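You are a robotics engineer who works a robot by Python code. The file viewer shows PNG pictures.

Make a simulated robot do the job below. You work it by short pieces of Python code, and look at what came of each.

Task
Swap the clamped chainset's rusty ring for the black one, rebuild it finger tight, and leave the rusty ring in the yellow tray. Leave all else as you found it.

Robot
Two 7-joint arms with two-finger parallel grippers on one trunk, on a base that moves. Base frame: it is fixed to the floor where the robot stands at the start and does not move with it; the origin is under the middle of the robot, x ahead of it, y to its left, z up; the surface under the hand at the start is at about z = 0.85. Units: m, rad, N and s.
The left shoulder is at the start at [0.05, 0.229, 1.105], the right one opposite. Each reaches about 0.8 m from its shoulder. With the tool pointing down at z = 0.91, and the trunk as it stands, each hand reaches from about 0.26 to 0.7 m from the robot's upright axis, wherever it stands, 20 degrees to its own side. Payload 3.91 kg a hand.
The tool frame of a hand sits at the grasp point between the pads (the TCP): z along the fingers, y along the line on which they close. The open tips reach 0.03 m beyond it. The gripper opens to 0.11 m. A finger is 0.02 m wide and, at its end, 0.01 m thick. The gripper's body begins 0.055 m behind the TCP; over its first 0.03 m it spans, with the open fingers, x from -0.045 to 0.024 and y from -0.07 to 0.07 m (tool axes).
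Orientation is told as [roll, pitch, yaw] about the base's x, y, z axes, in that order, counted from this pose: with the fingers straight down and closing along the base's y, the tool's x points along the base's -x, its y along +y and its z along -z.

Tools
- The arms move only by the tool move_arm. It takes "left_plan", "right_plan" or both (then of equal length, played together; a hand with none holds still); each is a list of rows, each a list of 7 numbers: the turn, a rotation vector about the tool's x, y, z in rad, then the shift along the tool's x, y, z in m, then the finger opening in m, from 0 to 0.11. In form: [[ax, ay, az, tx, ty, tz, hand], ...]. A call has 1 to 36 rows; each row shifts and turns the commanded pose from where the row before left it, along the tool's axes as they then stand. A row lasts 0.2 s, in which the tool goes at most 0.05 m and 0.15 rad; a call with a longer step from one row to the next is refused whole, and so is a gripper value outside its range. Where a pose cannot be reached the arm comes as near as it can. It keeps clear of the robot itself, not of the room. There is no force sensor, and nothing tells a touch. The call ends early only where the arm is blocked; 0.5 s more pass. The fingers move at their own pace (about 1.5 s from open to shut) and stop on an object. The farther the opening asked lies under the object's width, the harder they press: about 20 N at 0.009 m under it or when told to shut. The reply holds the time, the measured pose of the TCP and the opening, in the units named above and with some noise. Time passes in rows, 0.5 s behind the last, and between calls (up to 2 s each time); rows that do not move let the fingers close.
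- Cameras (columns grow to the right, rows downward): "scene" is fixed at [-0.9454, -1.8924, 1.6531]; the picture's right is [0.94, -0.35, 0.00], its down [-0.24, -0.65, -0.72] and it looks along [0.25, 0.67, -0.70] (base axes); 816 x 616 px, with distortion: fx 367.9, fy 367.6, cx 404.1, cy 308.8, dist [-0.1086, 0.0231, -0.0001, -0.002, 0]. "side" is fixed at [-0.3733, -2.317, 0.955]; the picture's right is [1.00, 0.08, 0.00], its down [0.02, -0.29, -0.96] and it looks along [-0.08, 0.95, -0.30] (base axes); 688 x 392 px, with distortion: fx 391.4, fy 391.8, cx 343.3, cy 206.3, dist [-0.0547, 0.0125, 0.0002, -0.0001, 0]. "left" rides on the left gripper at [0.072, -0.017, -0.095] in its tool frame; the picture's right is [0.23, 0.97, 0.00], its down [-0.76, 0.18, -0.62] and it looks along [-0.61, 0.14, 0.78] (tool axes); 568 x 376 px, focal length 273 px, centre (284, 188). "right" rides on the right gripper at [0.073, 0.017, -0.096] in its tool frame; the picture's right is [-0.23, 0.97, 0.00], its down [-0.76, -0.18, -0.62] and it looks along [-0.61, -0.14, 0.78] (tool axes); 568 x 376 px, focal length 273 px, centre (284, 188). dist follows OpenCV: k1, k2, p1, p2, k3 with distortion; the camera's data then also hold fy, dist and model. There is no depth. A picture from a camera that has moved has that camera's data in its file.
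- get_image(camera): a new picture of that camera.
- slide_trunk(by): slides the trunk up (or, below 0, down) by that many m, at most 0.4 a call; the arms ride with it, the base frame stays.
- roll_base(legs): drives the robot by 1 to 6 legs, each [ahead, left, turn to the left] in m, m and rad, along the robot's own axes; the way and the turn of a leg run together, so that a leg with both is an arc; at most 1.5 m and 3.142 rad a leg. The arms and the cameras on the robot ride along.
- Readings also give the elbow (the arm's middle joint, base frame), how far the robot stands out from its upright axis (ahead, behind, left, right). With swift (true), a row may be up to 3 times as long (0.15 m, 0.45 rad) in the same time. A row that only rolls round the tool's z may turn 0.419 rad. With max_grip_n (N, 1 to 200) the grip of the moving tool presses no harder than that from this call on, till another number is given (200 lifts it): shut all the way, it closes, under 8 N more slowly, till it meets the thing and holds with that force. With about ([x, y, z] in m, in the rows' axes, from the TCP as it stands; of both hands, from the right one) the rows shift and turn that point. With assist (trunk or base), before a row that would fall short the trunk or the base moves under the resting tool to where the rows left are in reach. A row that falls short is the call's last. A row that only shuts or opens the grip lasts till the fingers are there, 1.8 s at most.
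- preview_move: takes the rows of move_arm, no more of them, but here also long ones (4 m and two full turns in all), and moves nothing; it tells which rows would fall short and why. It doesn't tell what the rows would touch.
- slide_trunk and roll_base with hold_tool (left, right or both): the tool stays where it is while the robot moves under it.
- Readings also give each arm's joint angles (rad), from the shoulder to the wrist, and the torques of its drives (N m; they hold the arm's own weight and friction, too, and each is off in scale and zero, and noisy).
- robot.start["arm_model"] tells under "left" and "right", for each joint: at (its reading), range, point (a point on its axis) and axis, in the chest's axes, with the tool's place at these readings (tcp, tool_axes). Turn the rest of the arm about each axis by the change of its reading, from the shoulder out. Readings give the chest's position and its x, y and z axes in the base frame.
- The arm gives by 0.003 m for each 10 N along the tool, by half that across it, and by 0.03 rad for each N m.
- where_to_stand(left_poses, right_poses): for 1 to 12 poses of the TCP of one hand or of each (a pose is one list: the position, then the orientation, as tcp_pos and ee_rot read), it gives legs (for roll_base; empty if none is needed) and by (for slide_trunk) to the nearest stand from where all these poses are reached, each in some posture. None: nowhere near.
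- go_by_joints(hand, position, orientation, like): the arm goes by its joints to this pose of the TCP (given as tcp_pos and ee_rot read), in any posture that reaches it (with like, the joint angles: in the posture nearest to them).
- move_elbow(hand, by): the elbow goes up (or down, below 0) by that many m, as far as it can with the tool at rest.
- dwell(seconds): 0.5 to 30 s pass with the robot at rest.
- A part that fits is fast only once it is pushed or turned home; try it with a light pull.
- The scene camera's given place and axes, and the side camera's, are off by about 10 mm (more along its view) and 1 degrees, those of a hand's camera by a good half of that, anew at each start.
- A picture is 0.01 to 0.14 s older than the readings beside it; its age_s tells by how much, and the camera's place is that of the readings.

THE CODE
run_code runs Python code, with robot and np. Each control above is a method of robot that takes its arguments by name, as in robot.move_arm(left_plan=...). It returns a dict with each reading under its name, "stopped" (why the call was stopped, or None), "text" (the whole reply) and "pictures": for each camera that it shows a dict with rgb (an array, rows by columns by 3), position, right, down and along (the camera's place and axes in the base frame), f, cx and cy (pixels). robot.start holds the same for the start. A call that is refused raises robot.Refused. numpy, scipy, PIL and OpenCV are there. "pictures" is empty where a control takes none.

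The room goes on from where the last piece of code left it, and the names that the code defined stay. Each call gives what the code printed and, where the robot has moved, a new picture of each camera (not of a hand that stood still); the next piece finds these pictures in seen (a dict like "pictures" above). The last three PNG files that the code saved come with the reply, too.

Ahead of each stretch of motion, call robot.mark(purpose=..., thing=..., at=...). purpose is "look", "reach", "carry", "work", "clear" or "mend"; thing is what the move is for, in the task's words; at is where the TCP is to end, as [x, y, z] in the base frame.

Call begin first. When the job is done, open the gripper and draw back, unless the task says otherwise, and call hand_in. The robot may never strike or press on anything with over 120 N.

Request:
begin()

```text
The code runs in /workdir/runs/start0.
clock: 0.0
left_tcp_pos: [0.2675, 0.3723, 1.1159]
left_ee_rot: [0.001, 0.001, 0.002]
left_grip_width: 0.1101
left_joint angles: [0.436, 1.955, 0.103, 2.136, 2.185, -1.819, 0.578]
left_joint torques: [4.2, 9.89, 4.93, -2.12, 0.07, -0.02, 0.03]
left_elbow: [0.0179, 0.5148, 1.2194]
right_tcp_pos: [0.4816, -0.0089, 1.1163]
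right_ee_rot: [0.001, 0.0, 0.001]
right_grip_width: 0.1098
right_joint angles: [1.826, 0.133, -1.272, 1.204, -1.44, 1.965, -2.004]
right_joint torques: [15.88, 0.05, 5.36, -1.55, 0.02, 0.01, 0.08]
right_elbow: [0.3489, -0.2511, 1.1896]
trunk travel left (down, up): [-0.325, 0.178]
robot x, y, heading: [-0.0012, 0.0021, -0.004]
stands out: [0.527, 0.295, 0.588, 0.32]
chest position: [0.0005, 0.0, 1.1048]
chest axes: [[1.0, 0.0, 0.0], [0.0, 1.0, 0.0], [0.0, 0.0, 1.0]]
at 0 s; pictures: scene, right, left, side
```

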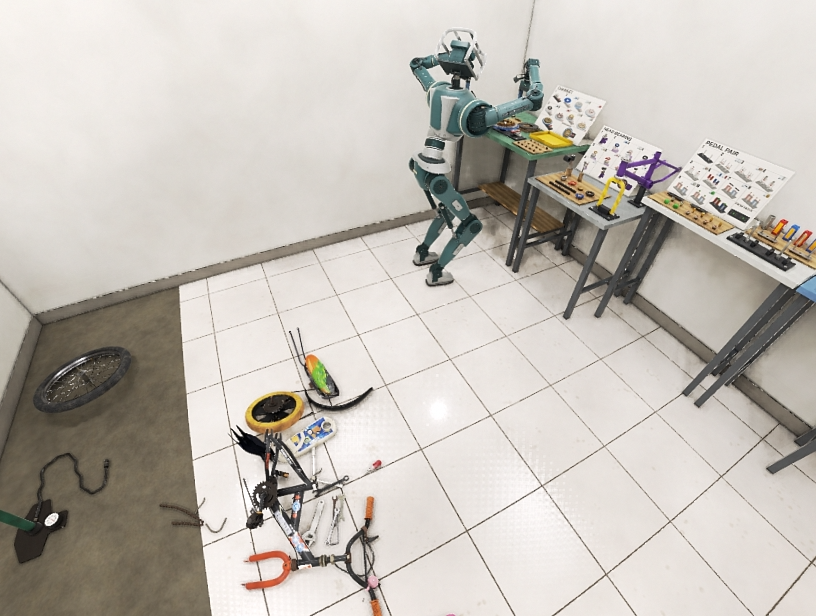

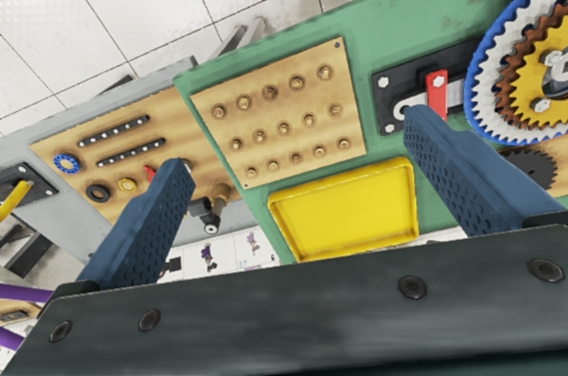

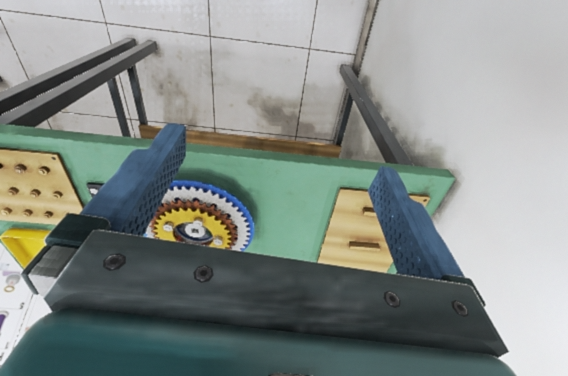

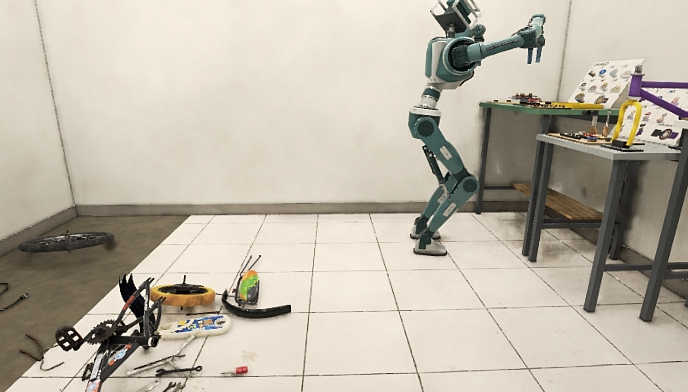

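```python
import cv2, os, json
from PIL import Image
print(os.getcwd())
S=robot.start
for k,v in S.items():
    if k not in('pictures','text'): print(k,v)
P=S['pictures']
for k,v in P.items(): print(k,{a:b for a,b in v.items() if a!='rgb'})
def crop(p,x0,y0,x1,y1,s,name):
    im=p['rgb'] if isinstance(p,dict) else p
    c=cv2.resize(im[y0:y1,x0:x1],None,fx=s,fy=s,interpolation=cv2.INTER_CUBIC)
    Image.fromarray(c).save(name)
crop(P['scene'],470,70,630,190,7,'a.png')
crop(P['right'],330,0,568,240,4,'b.png')
crop(P['left'],60,130,460,290,3,'c.png')
```

```text
/workdir/runs/start0
stopped None
clock 0.0
left_tcp_pos [0.2675, 0.3723, 1.1159]
left_ee_rot [0.001, 0.001, 0.002]
left_grip_width 0.1101
left_joint angles [0.436, 1.955, 0.103, 2.136, 2.185, -1.819, 0.578]
left_joint torques [4.2, 9.89, 4.93, -2.12, 0.07, -0.02, 0.03]
left_elbow [0.0179, 0.5148, 1.2194]
right_tcp_pos [0.4816, -0.0089, 1.1163]
right_ee_rot [0.001, 0.0, 0.001]
right_grip_width 0.1098
right_joint angles [1.826, 0.133, -1.272, 1.204, -1.44, 1.965, -2.004]
right_joint torques [15.88, 0.05, 5.36, -1.55, 0.02, 0.01, 0.08]
right_elbow [0.3489, -0.2511, 1.1896]
trunk travel left (down, up) [-0.325, 0.178]
robot x, y, heading [-0.0012, 0.0021, -0.004]
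stands out [0.527, 0.295, 0.588, 0.32]
chest position [0.0005, 0.0, 1.1048]
chest axes [[1.0, 0.0, 0.0], [0.0, 1.0, 0.0], [0.0, 0.0, 1.0]]
arm_model {'left': {'at': [0.43668, 1.95547, 0.10297, 2.13681, 2.1855, -1.81898, 0.57805], 'range': [[-1.15192, 2.96706], [-0.40143, 2.56563], [-2.56563, 2.56563], [0.03491, 2.51327], [-2.86234, 2.86234], [-2.00713, 2.00713], [-3.00197, 3.00197]], 'point': [[0.05, 0.1646, 0.0], [0.05, 0.229, 0.0], [0.0352, 0.3152, 0.0316], [0.018, 0.5156, 0.1156], [0.1025, 0.48, 0.1503], [0.2681, 0.3719, 0.2004], [0.2681, 0.3719, 0.1454]], 'axis': [[0.0, -1.0, 0.0], [0.9062, 0.0, 0.4229], [0.1587, -0.9269, -0.3401], [0.4831, 0.3733, -0.792], [-0.8119, 0.5296, -0.2457], [-0.5463, -0.8376, 0.0], [0.0001, 0.0, 1.0]], 'slides': [False, False, False, False, False, False, False], 'tcp': [0.2681, 0.3719, 0.0104], 'tool_axes': [[-1.0, 0.0, 0.0001], [0.0, 1.0, 0.0], [-0.0001, 0.0, -1.0]]}, 'right': {'at': [1.82631, 0.13212, -1.27322, 1.20498, -1.43937, 1.96524, -2.00399], 'range': [[-1.15192, 2.96706], [-0.40143, 2.56563], [-2.56563, 2.56563], [0.03491, 2.51327], [-2.86234, 2.86234], [-2.00713, 2.00713], [-3.00197, 3.00197]], 'point': [[0.05, -0.1646, 0.0], [0.05, -0.229, 0.0], [0.1392, -0.2412, 0.0233], [0.3483, -0.2509, 0.084], [0.403, -0.1797, 0.1233], [0.4821, -0.0088, 0.2017], [0.4821, -0.0088, 0.1467]], 'axis': [[0.0, -1.0, 0.0], [0.2528, 0.0, -0.9675], [0.9591, -0.1317, 0.2506], [-0.2791, -0.2907, 0.9152], [0.3876, 0.8379, 0.3843], [-0.9076, 0.4199, -0.0001], [0.0001, 0.0, -1.0]], 'slides': [False, False, False, False, False, False, False], 'tcp': [0.4821, -0.0088, 0.0117], 'tool_axes': [[-1.0, 0.0001, -0.0001], [0.0001, 1.0, 0.0], [0.0001, 0.0, -1.0]]}}
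scene {'position': array([-0.9454, -1.8924,  1.6531]), 'right': array([ 0.9384, -0.3454,  0.    ]), 'down': array([-0.2402, -0.6525, -0.7187]), 'along': array([ 0.2483,  0.6744, -0.6953]), 'f': 367.9, 'cx': 404.1, 'cy': 308.8, 'fy': 367.6, 'dist': array([-1.086e-01,  2.310e-02, -1.000e-04, -2.000e-03,  0.000e+00]), 'model': 'radial', 'age_s': 0.082}
right {'position': array([0.4096, 0.0079, 1.2116]), 'right': array([ 2.275e-01,  9.738e-01, -8.000e-04]), 'down': array([ 0.7615, -0.1774,  0.6234]), 'along': array([ 0.607 , -0.1424, -0.7819]), 'f': 273.0, 'cx': 284.0, 'cy': 188.0, 'age_s': 0.066}
left {'position': array([0.1972, 0.3554, 1.2104]), 'right': array([-0.2271,  0.9738, -0.0014]), 'down': array([0.7611, 0.1784, 0.6236]), 'along': array([ 0.6075,  0.1405, -0.7818]), 'f': 273.0, 'cx': 284.0, 'cy': 188.0, 'age_s': 0.088}
side {'position': array([-0.3733, -2.317 ,  0.955 ]), 'right': array([0.9967, 0.0816, 0.    ]), 'down': array([ 0.0241, -0.2944, -0.9554]), 'along': array([-0.078 ,  0.9522, -0.2954]), 'f': 391.4, 'cx': 343.3, 'cy': 206.3, 'fy': 391.8, 'dist': array([-0.0547,  0.0125,  0.0002, -0.0001,  0.    ]), 'model': 'radial', 'age_s': 0.094}
at 0 s; pictures: a.png, b.png, c.png
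```

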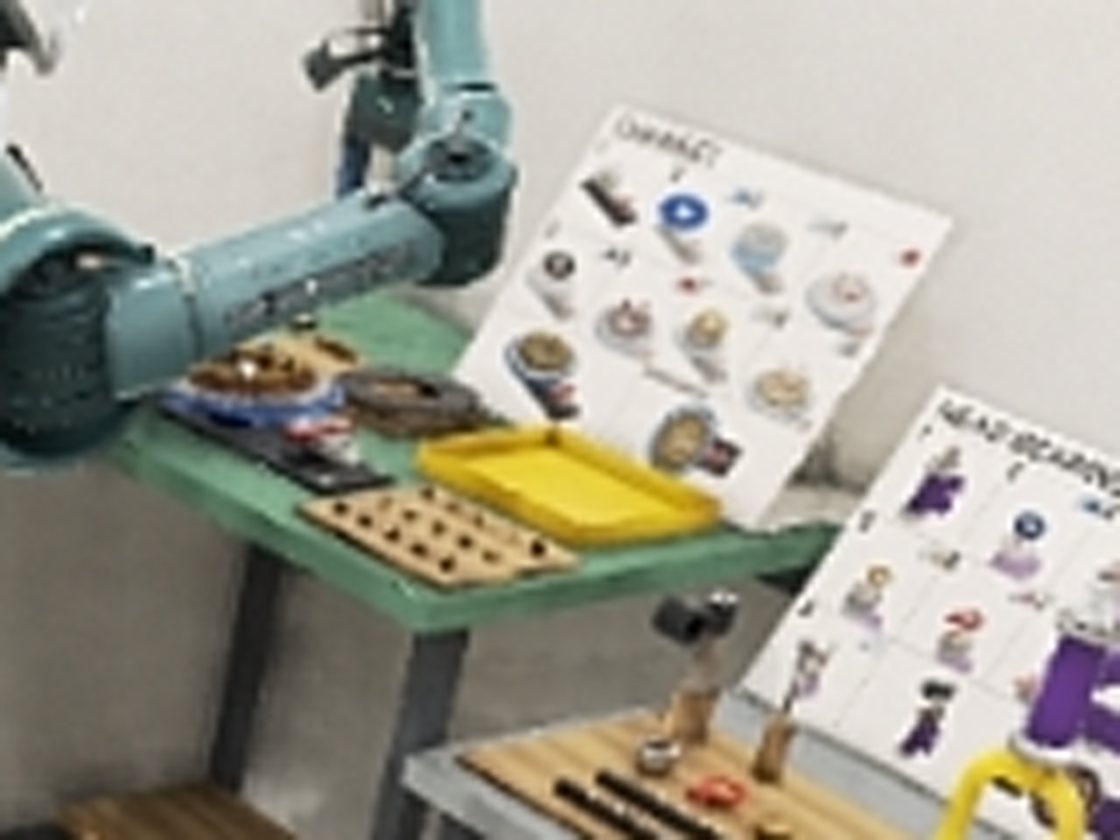

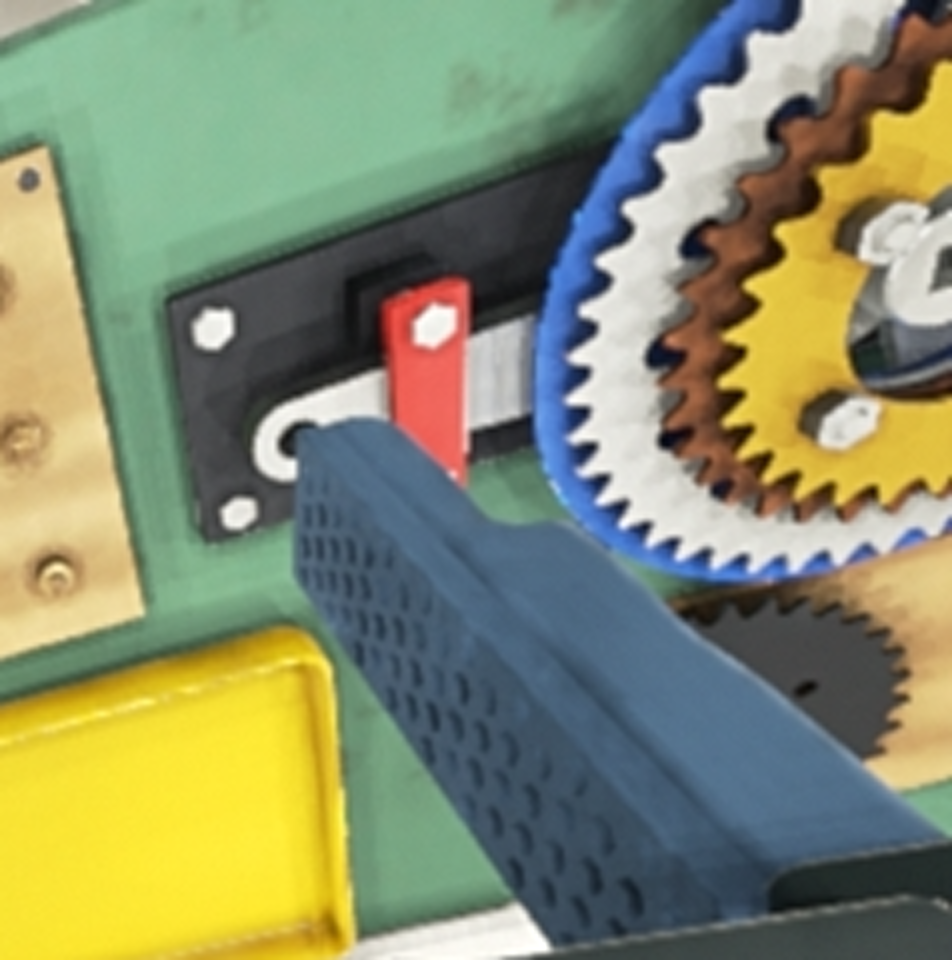

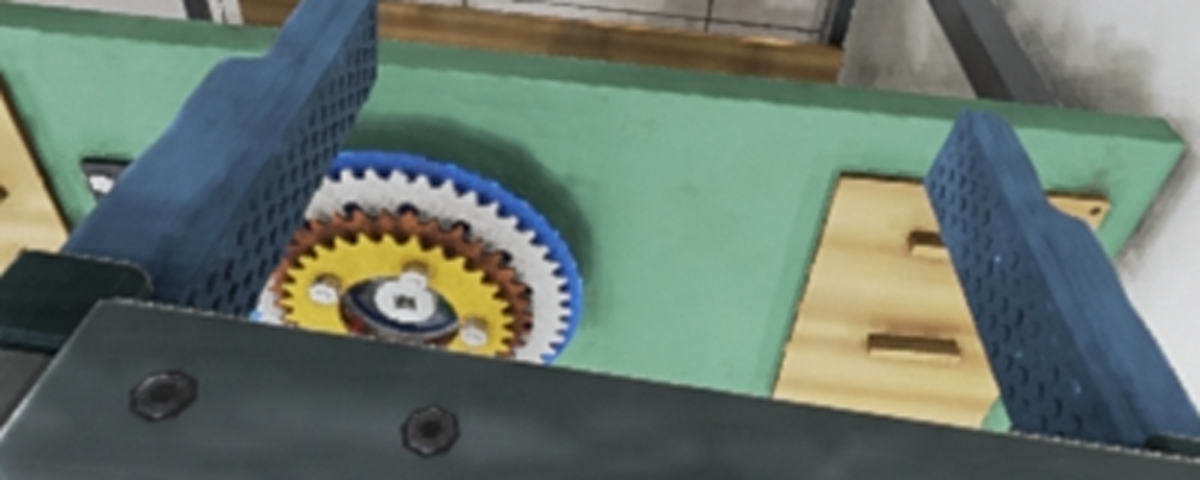

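```python
from scipy.spatial.transform import Rotation as Rot
def proj(p,X):
    X=np.asarray(X,float); d=X-p['position']
    x=d@p['right']; y=d@p['down']; z=d@p['along']
    z=np.where(z<1e-3,1e-3,z)
    u=x/z; v=y/z
    if 'dist' in p:
        k1,k2,p1,p2,k3=p['dist']; r2=u*u+v*v; f=1+k1*r2+k2*r2*r2
        u,v=u*f+2*p1*u*v+p2*(r2+2*u*u), v*f+p1*(r2+2*v*v)+2*p2*u*v
    return np.stack([p['cx']+p['f']*u,p['cy']+p.get('fy',p['f'])*v],-1)
def ray(p,u,v):
    x=(u-p['cx'])/p['f']; y=(v-p['cy'])/p.get('fy',p['f'])
    if 'dist' in p:
        K=np.array([[p['f'],0,p['cx']],[0,p['fy'],p['cy']],[0,0,1]])
        x,y=cv2.undistortPoints(np.array([[[u,v]]],float),K,np.array(p['dist'])).ravel()
    d=p['along']+x*p['right']+y*p['down']; return d/np.linalg.norm(d)
def onz(p,u,v,z):
    d=ray(p,u,v); return p['position']+d*(z-p['position'][2])/d[2]
def tri(obs):
    A=np.zeros((3,3));b=np.zeros(3)
    for p,u,v in obs:
        d=ray(p,u,v);M=np.eye(3)-np.outer(d,d);A+=M;b+=M@p['position']
    X=np.linalg.solve(A,b)
    return X,[np.round(proj(p,X)-[u,v],1) for p,u,v in obs]
def top(p,z,x0,x1,y0,y1,res=0.001,grid=0.05,name=None):
    # rows: x from x1 (top) to x0 ; cols: y from y1 (left) to y0
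    xs=np.arange(x1,x0,-res); ys=np.arange(y1,y0,-res)
    XX,YY=np.meshgrid(xs,ys,indexing='ij')
    uv=proj(p,np.stack([XX,YY,np.full_like(XX,z)],-1)).astype(np.float32)
    im=cv2.remap(p['rgb'],uv[...,0],uv[...,1],cv2.INTER_CUBIC)
    if grid:
        for x in np.arange(np.ceil(x0/grid)*grid,x1,grid):
            r=int(round((x1-x)/res)); cv2.line(im,(0,r),(8,r),(255,0,255),1); cv2.putText(im,'%.3f'%x,(10,r+4),0,0.4,(255,0,255),1)
            for y in np.arange(np.ceil(y0/grid)*grid,y1,grid):
                c=int(round((y1-y)/res)); cv2.drawMarker(im,(c,r),(255,0,255),0,5,1)
        for y in np.arange(np.ceil(y0/grid)*grid,y1,grid):
            c=int(round((y1-y)/res)); cv2.putText(im,'%.3f'%y,(c-18,12),0,0.4,(255,0,255),1)
    if name: Image.fromarray(im).save(name)
    return im
P0=P
top(P['right'],0.85,0.25,0.95,-0.4,0.7,name='a.png');
top(P['left'],0.85,0.25,0.95,-0.4,0.7,name='b.png');
top(P['scene'],0.85,0.25,0.95,-0.4,0.7,name='c.png');
```

```text
at 0 s; pictures: a.png, b.png, c.png
```

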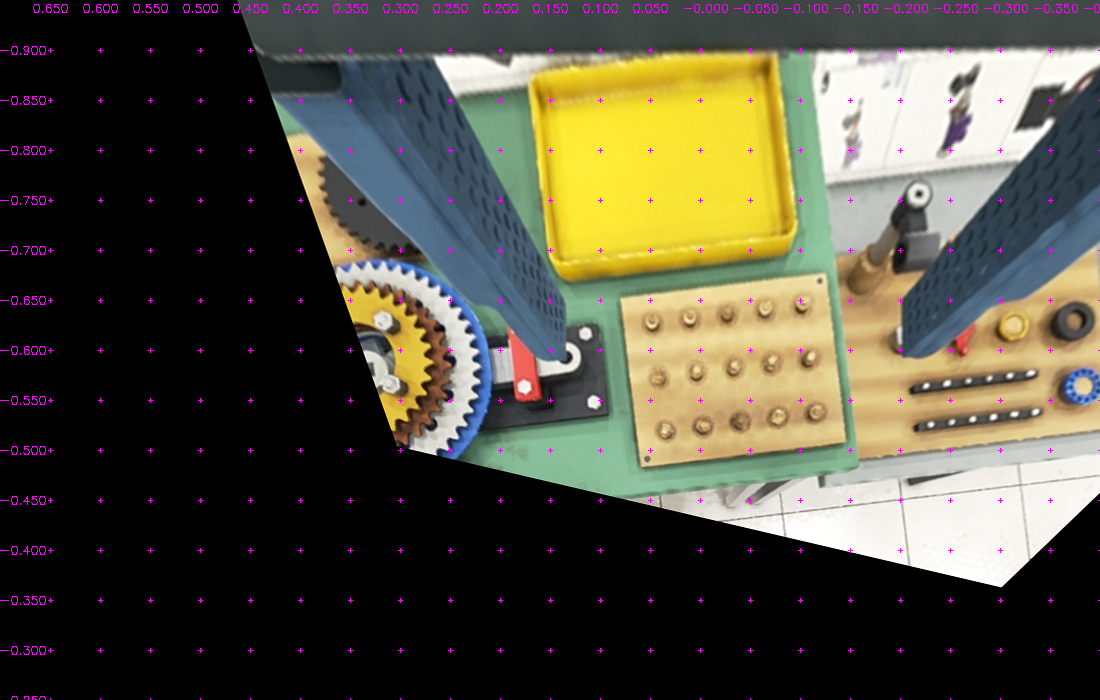

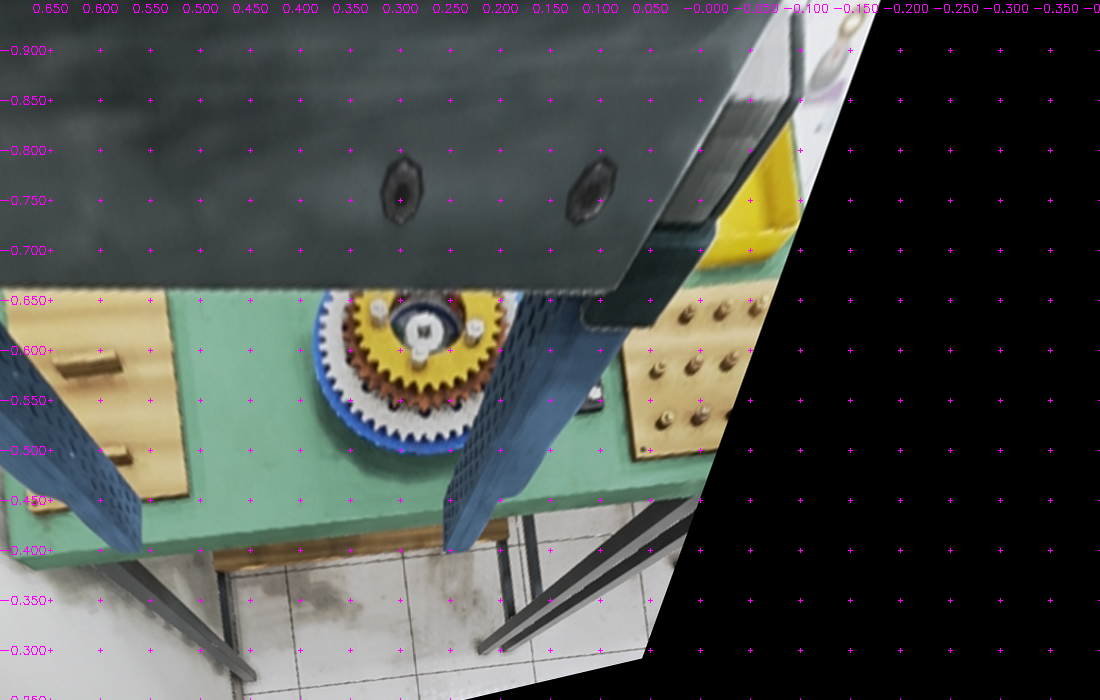

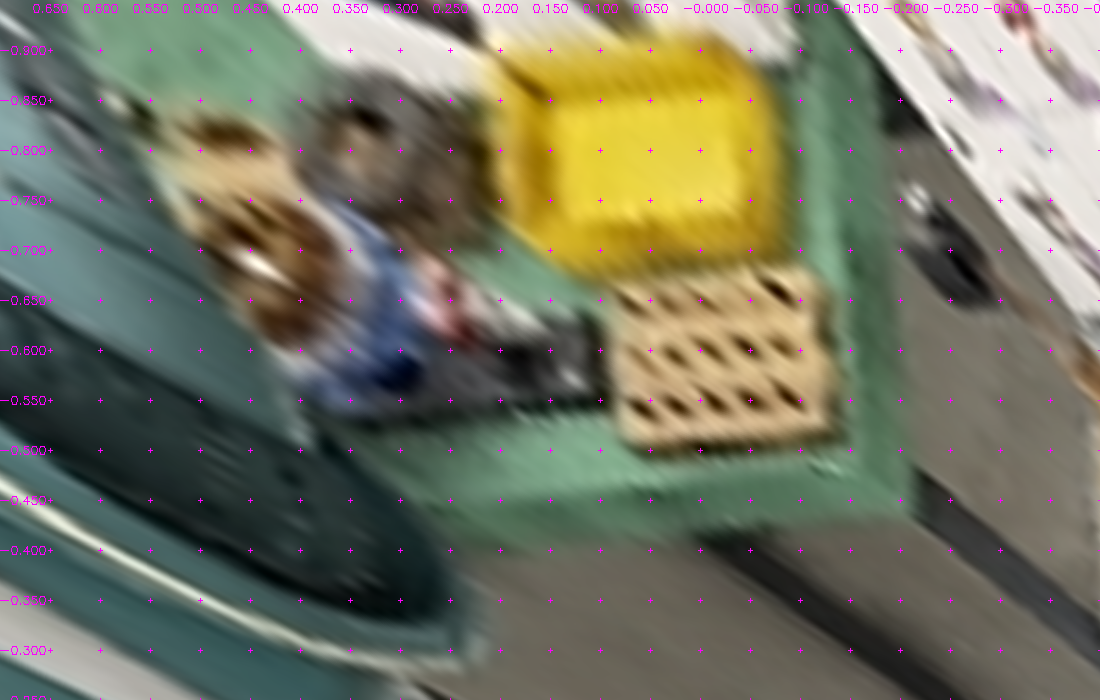

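```python
crop(P['side'],390,0,688,280,4,'a.png')
def ony(p,u,v,y):
    d=ray(p,u,v); return p['position']+d*(y-p['position'][1])/d[1]
print('knee',ony(P['side'],478,184,-0.12),'toe',ony(P['side'],447,251,-0.12),'chest',ony(P['side'],470,75,-0.1))
# chainset bolts in both hand cams
print(tri([(P['right'],330+843/4,420/4),(P['left'],60+323/3,130+292/3)]))
print(tri([(P['right'],330+890/4,232/4),(P['left'],60+413/3,130+283/3)]))
for u,v in[(338,45),(247,185)]: print(onz(P['right'],u,v,0.855))
print('poster',[tri([(P['scene'],a,b),(P['side'],c,d)]) for a,b,c,d in[(558,85,594,63),(606,101,644,59),(578,146,612,108)]])
yaw=0.117
def pose(x,y,z,ya=yaw): return [x,y,z,0,0,ya]
print(robot.where_to_stand(left_poses=[pose(0.55,0.29,0.92),pose(0.75,0.3,0.89),pose(0.55,0.6,0.9),pose(0.58,-0.03,0.89)],right_poses=[pose(0.55,0.29,0.92),pose(0.77,0.04,0.89),pose(0.58,-0.03,0.89)]))
```

```text
knee [ 0.21252422 -0.12        0.42492084] toe [ 0.0707791  -0.12        0.00888883] chest [ 0.12059347 -0.1         1.01382054]
(array([0.57391593, 0.24890287, 0.91105661]), [array([ -9.3, -12.4]), array([ 1.2, 10.1])])
(array([0.5566519 , 0.28656111, 0.88288637]), [array([3.1, 3.2]), array([-0.7, -2.8])])
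[0.49101996 0.05394452 0.855     ]
[ 0.66634124 -0.11528491  0.855     ]
poster [(array([0.97359776, 0.31370482, 1.11093696]), [array([-0.8,  0.7]), array([ 1. , -0.8])]), (array([ 1.02027311, -0.09161932,  1.1107644 ]), [array([-0.8,  0.6]), array([ 1. , -0.8])]), (array([ 0.88470273, -0.10893811,  0.85453067]), [array([ 0.2, -0.2]), array([-0.3,  0.2])])]
{'stopped': None, 'text': 'legs: [[0.3, 0.15, 0.0]]\nby: 0.1', 'legs': [[0.3, 0.15, 0.0]], 'by': 0.1, 'pictures': {}}
at 0 s; pictures: scene, side, a.png
```

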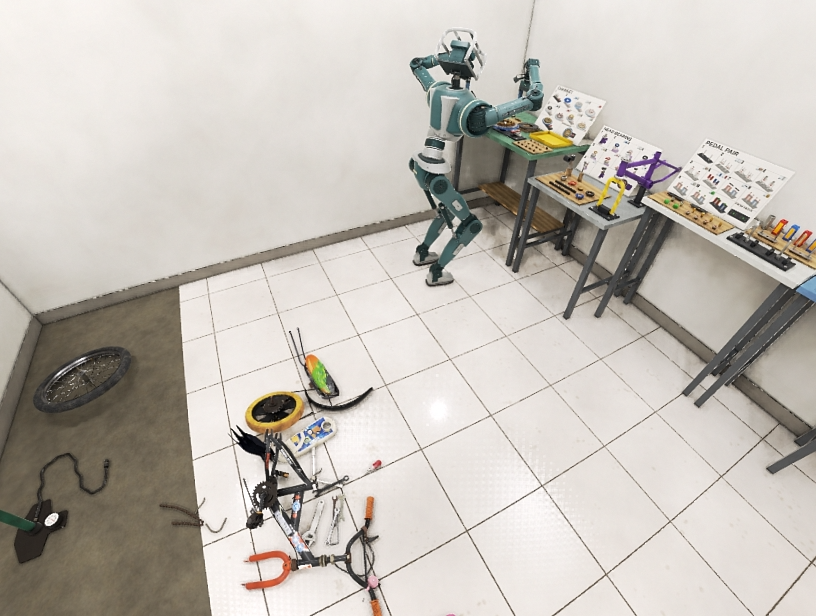

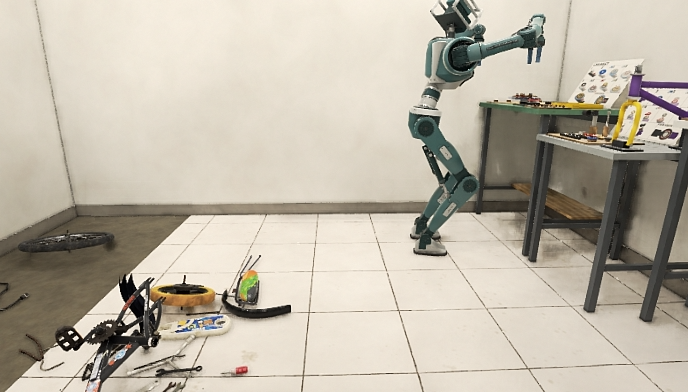

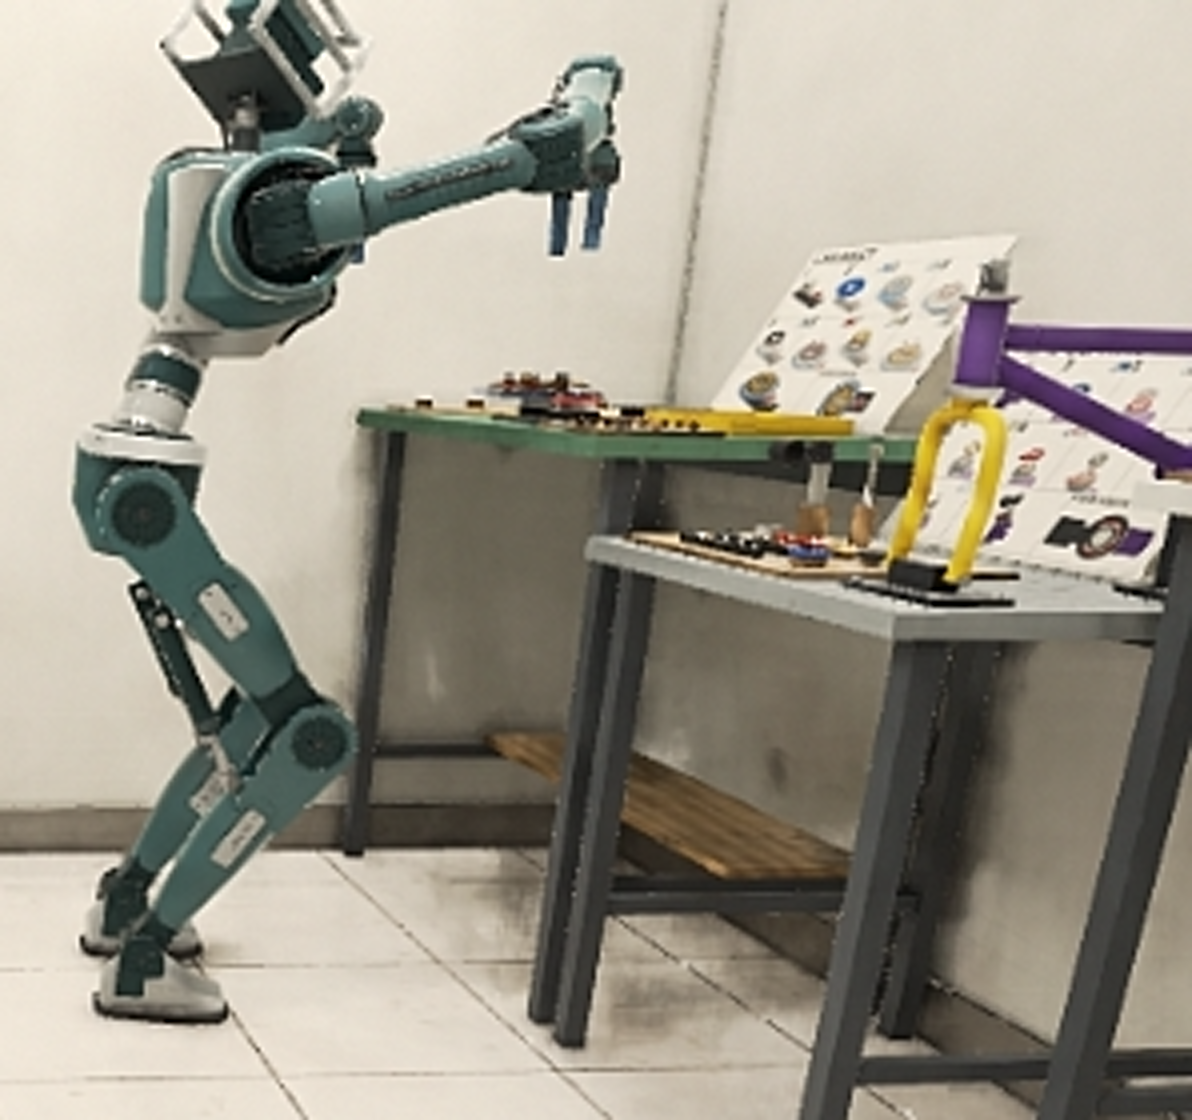

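```python
crop(P['left'],280,0,568,220,4,'a.png')
for u,v in[(369,0),(360,40),(350,80)]: print('wall foot',onz(P['left'],u,v,0.0))
for u,v in[(180,288),(300,255),(430,218),(470,205)]: print('wall foot scene',onz(P['scene'],u,v,0.0))
print('bench corner',onz(P['left'],455,177,0.85),onz(P['right'],175,78,0.85))
AM=S['arm_model']
def fk(hand,q):
    m=AM[hand]; R=np.eye(3); t=np.zeros(3); pts=[];axs=[]
    for i in range(7):
        a=np.array(m['axis'][i]);a/=np.linalg.norm(a); p=np.array(m['point'][i])
        pts.append(R@p+t); axs.append(R@a)
        Ri=Rot.from_rotvec(a*(q[i]-m['at'][i])).as_matrix()
        t=R@(p-Ri@p)+t; R=R@Ri
    return R@np.array(m['tcp'])+t, R@np.array(m['tool_axes']).T, np.array(pts), np.array(axs)
print(fk('left',AM['left']['at'])[:2])
for h in('left','right'):
    p=np.array(AM[h]['point']); print(np.linalg.norm(p[3]-p[1]),np.linalg.norm(p[5]-p[3]),np.linalg.norm(p[5]-AM[h]['tcp']))
```

```text
wall foot [0.20985041 0.67590605 0.        ]
wall foot [0.3394616 0.6956162 0.       ]
wall foot [0.4930857  0.71463428 0.        ]
wall foot scene [-1.78238409  0.46424016  0.        ]
wall foot scene [-0.90095296  0.54752626  0.        ]
wall foot scene [0.25413378 0.70741606 0.        ]
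wall foot scene [0.70017386 0.80223128 0.        ]
bench corner [0.39108857 0.68701038 0.85      ] [ 0.48289394 -0.15306286  0.85      ]
(array([0.2681, 0.3719, 0.0104]), array([[-1.e+00,  0.e+00, -1.e-04],
       [ 0.e+00,  1.e+00,  0.e+00],
       [ 1.e-04,  0.e+00, -1.e+00]]))
0.3106878175918715 0.3006505280221539 0.19
0.3106742667167656 0.300612940506559 0.19
at 0 s; pictures: a.png
```

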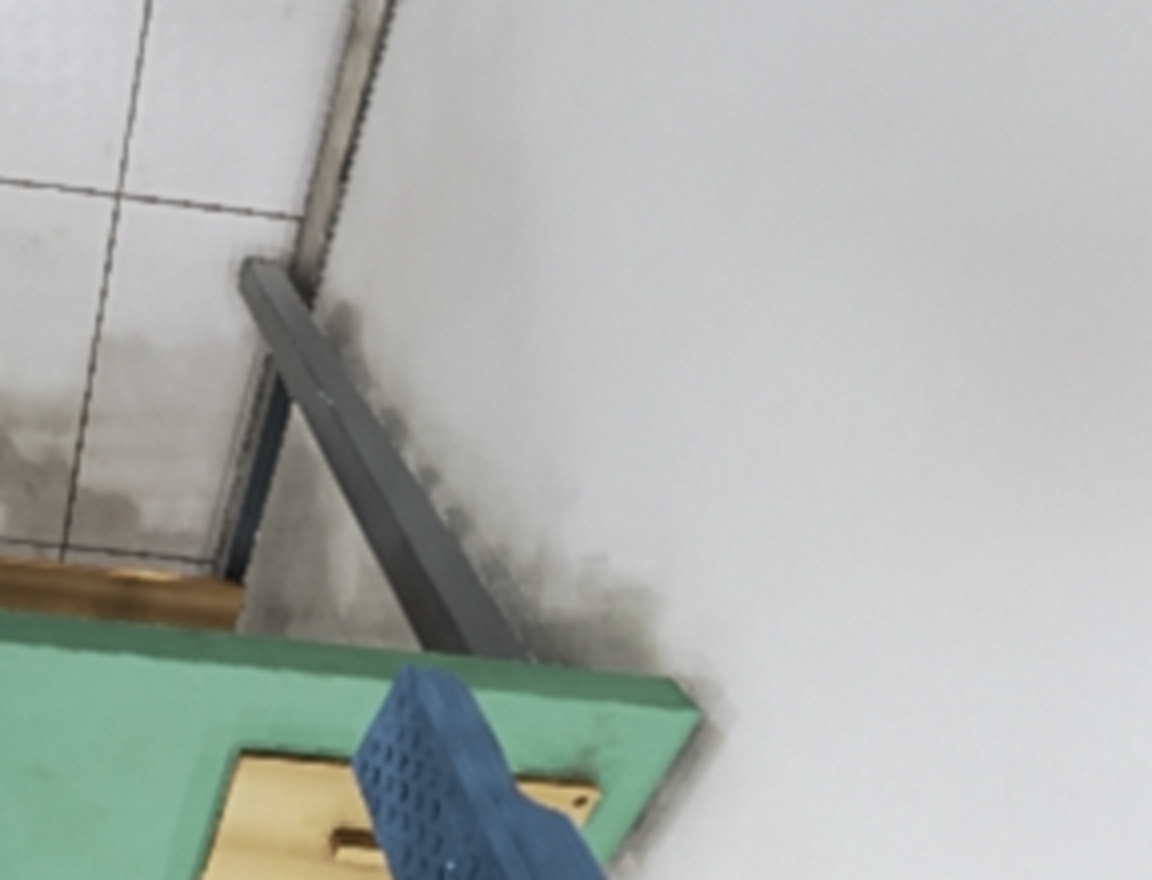

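```python
robot.mark(purpose="reach",thing="clamped chainset",at=[0.44,0.44,1.116])
r=robot.roll_base(legs=[[0.22,0.04,0.12]])
print(r['text'])
```

```text
clock: 2.0
left_tcp_pos: [0.4387, 0.4532, 1.115]
left_ee_rot: [-0.001, 0.002, 0.117]
left_grip_width: 0.1101
left_joint angles: [0.436, 1.957, 0.103, 2.136, 2.185, -1.819, 0.578]
left_joint torques: [4.3, 9.46, 5.03, -2.2, 0.07, -0.03, 0.0]
left_elbow: [0.1762, 0.566, 1.2203]
right_tcp_pos: [0.6973, 0.1021, 1.1169]
right_ee_rot: [-0.001, 0.0, 0.119]
right_grip_width: 0.1098
right_joint angles: [1.827, 0.133, -1.272, 1.206, -1.44, 1.965, -2.004]
right_joint torques: [15.62, 1.33, 5.3, -1.7, 0.02, 0.04, 0.0]
right_elbow: [0.5924, -0.1538, 1.1925]
trunk travel left (down, up): [-0.325, 0.178]
robot x, y, heading: [0.2185, 0.0512, 0.121]
stands out: [0.527, 0.295, 0.588, 0.32]
chest position: [0.2166, 0.0541, 1.1046]
chest axes: [[0.9929, 0.1186, -0.0003], [-0.1186, 0.9929, -0.0001], [0.0003, 0.0001, 1.0]]
at 2 s; pictures: scene, right, left, side
```

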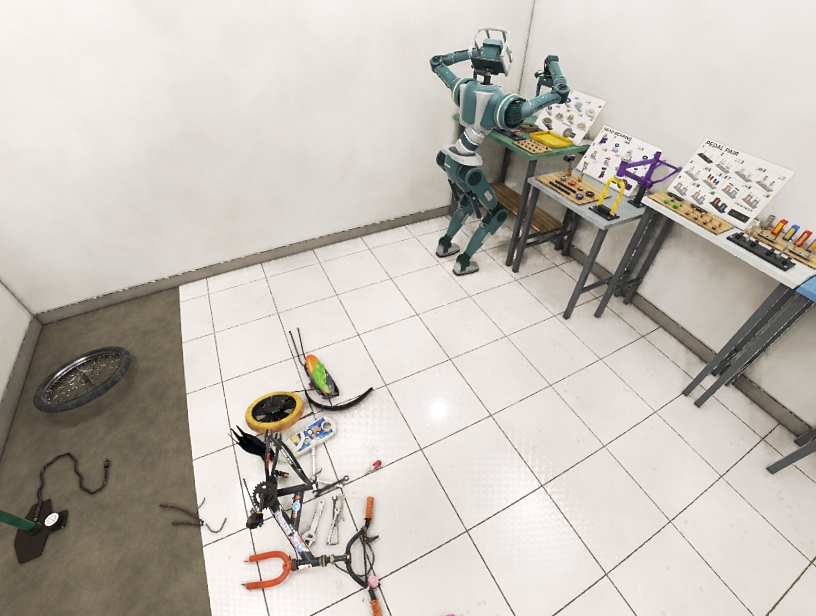

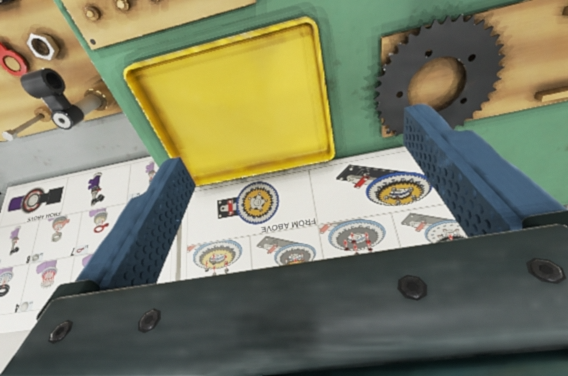

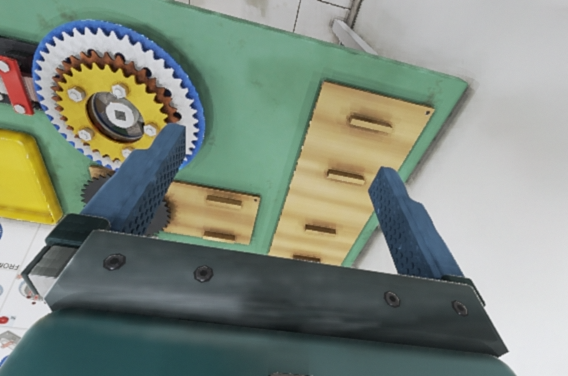

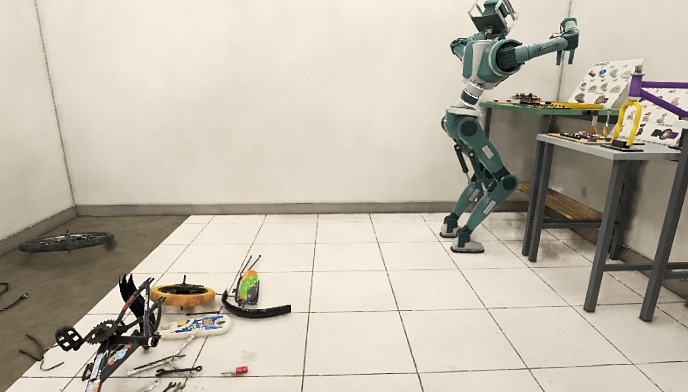

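```python
P1=dict(seen)
def avg(cam,n=6):
    ps=[robot.get_image(camera=cam)['pictures'][cam] for i in range(n)]
    p=dict(ps[0]); p['rgb']=np.mean([q['rgb'].astype(float) for q in ps],0).round().astype(np.uint8)
    for k in('position','right','down','along'): p[k]=np.mean([q[k] for q in ps],0)
    print(cam,'pos sd',np.std([q['position'] for q in ps],0))
    return p
R1=avg('right');L1=avg('left')
c=cv2.resize(R1['rgb'][140:285,170:480][::-1,::-1],None,fx=4.5,fy=4.5,interpolation=cv2.INTER_CUBIC);Image.fromarray(c).save('a.png')
crop(L1,0,10,230,200,5,'b.png')
crop(R1,360,0,568,150,5,'c.png')
```

```text
right pos sd [0.00000000e+00 1.38777878e-17 2.22044605e-16]
left pos sd [0.00000000e+00 5.55111512e-17 2.22044605e-16]
at 2 s; pictures: a.png, b.png, c.png
```

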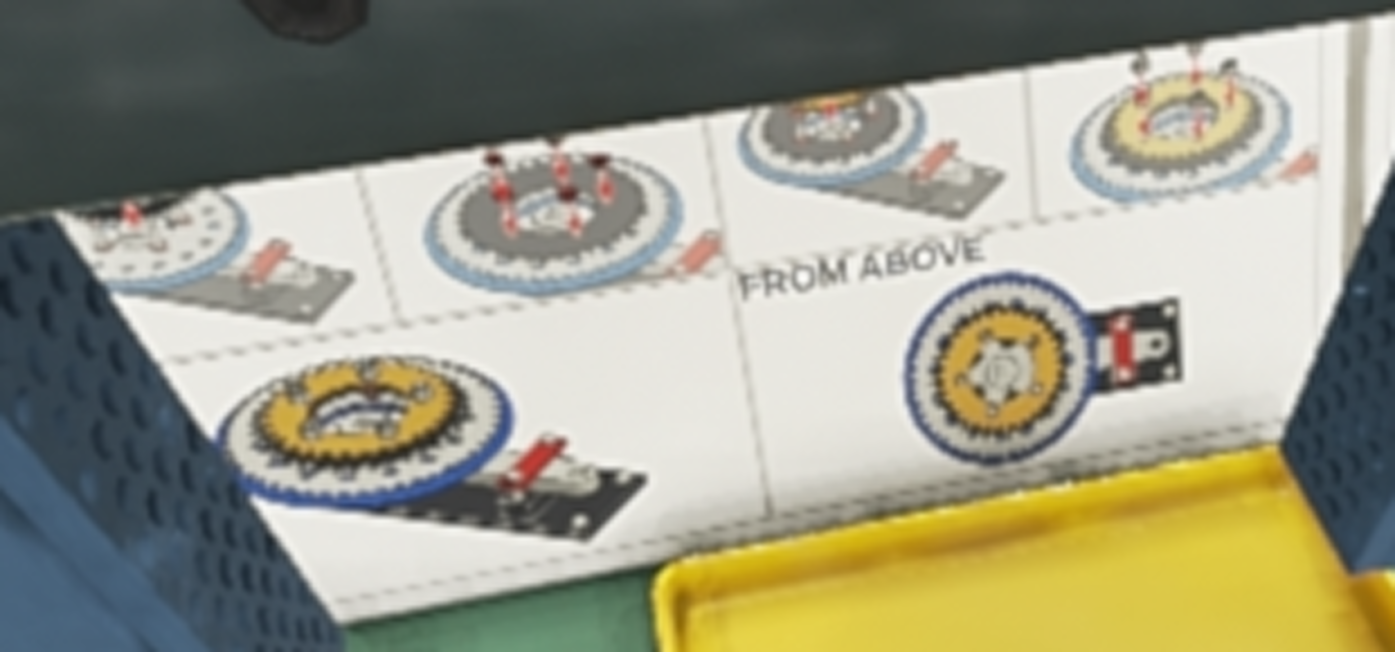

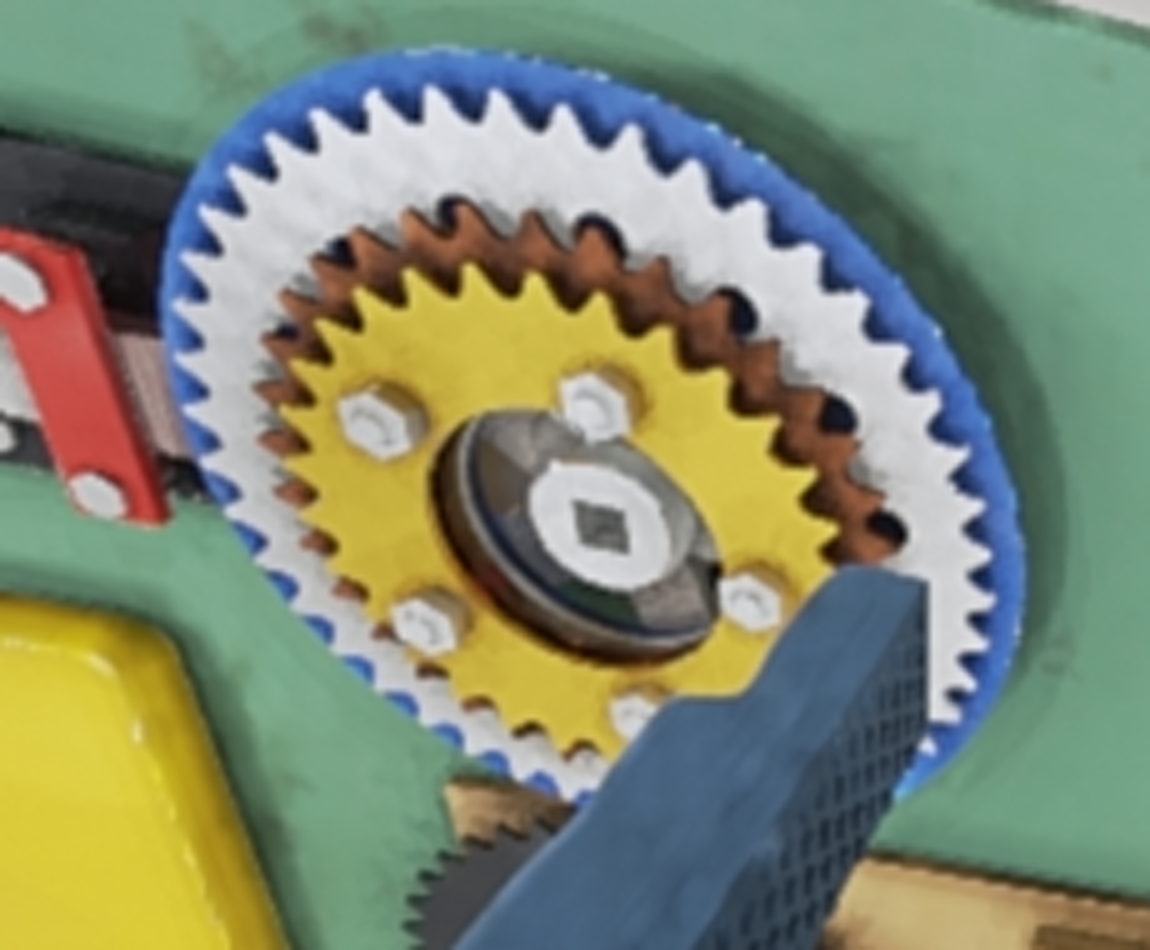

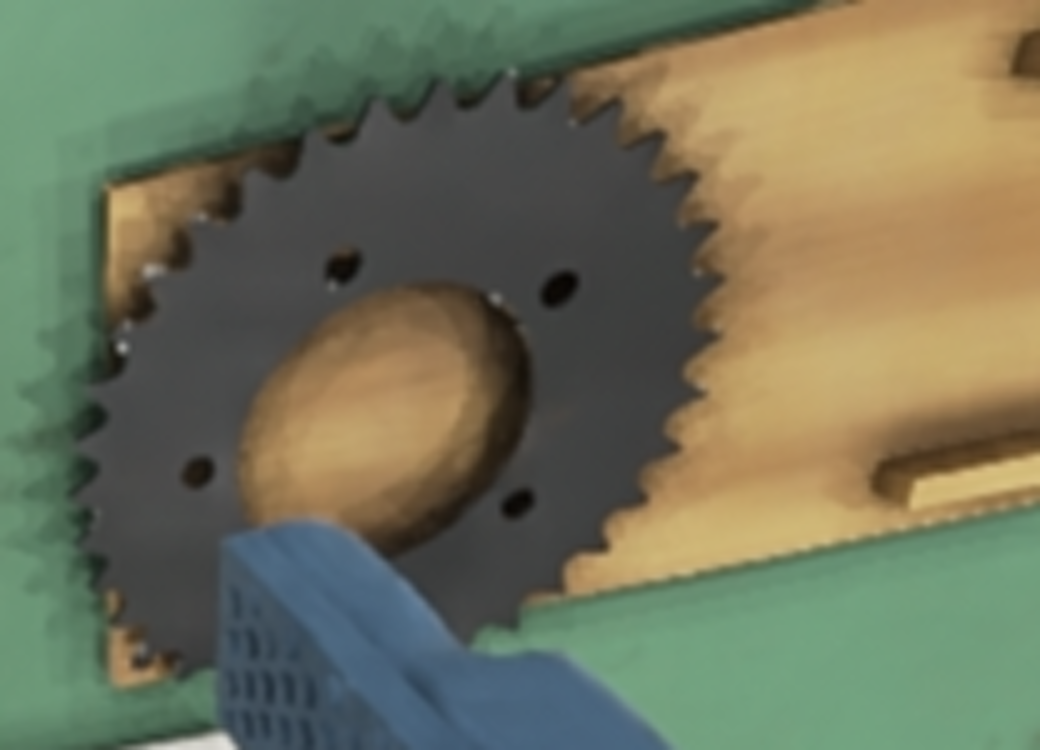

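```python
L0=P0['left'];R0=P0['right']
n1=[(378/5,10+420/5),(592/5,10+405/5),(748/5,10+598/5),(636/5,10+714/5),(424/5,10+625/5)]
print(tri([(L1,*n1[0]),(L0,60+323/3,130+292/3)]))
print(tri([(L1,*n1[1]),(L0,60+413/3,130+283/3)]))
print(tri([(L1,*n1[2]),(L0,60+474/3,130+333/3)]))
print(tri([(L1,*n1[0]),(R0,330+890/4,232/4)]))
print(tri([(L1,*n1[4]),(R0,330+843/4,420/4)]))
print('hub',tri([(L1,602/5,10+527/5),(L0,60+405/3,130+302/3)]))
print('bench corner',tri([(L1,468,84),(L0,455,177)]))
print('board corner',tri([(L1,323,81),(L0,340,189)]))
print('board screw',tri([(L1,428.5,113),(L0,424.7,200.3)]))
top(L1,0.86,0.38,0.9,0.1,0.75,res=0.0006,name='a.png');
top(R1,0.865,0.6,0.95,-0.15,0.55,res=0.0006,name='b.png');
top(L1,0.905,0.42,0.68,0.15,0.41,res=0.00025,grid=0.02,name='c.png');
```

```text
(array([0.54688623, 0.24928473, 0.91234803]), [array([-1.3,  0.2]), array([ 0.7, -0.4])])
(array([0.52490037, 0.2956429 , 0.91658415]), [array([-0.8,  0.1]), array([ 0.5, -0.3])])
(array([0.5634937 , 0.32832783, 0.91163603]), [array([-0.2,  0. ]), array([ 0.1, -0.1])])
(array([0.53992481, 0.25421038, 0.91762679]), [array([ 0.1, -2.5]), array([0.4, 2.7])])
(array([0.59030953, 0.2593401 , 0.9175724 ]), [array([ 0.2, -1.8]), array([0.4, 1.9])])
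hub (array([0.56867116, 0.28674572, 0.89243386]), [array([-0.7,  0.1]), array([ 0.4, -0.2])])
bench corner (array([0.39673843, 0.69793845, 0.83945798]), [array([-0.8, -0.2]), array([0.6, 0.1])])
board corner (array([0.45592744, 0.51245317, 0.8522825 ]), [array([-0.4, -0. ]), array([ 0.3, -0. ])])
board screw (array([0.44520763, 0.66464783, 0.85385343]), [array([-1.2, -0.2]), array([0.9, 0.2])])
at 2 s; pictures: a.png, b.png, c.png
```

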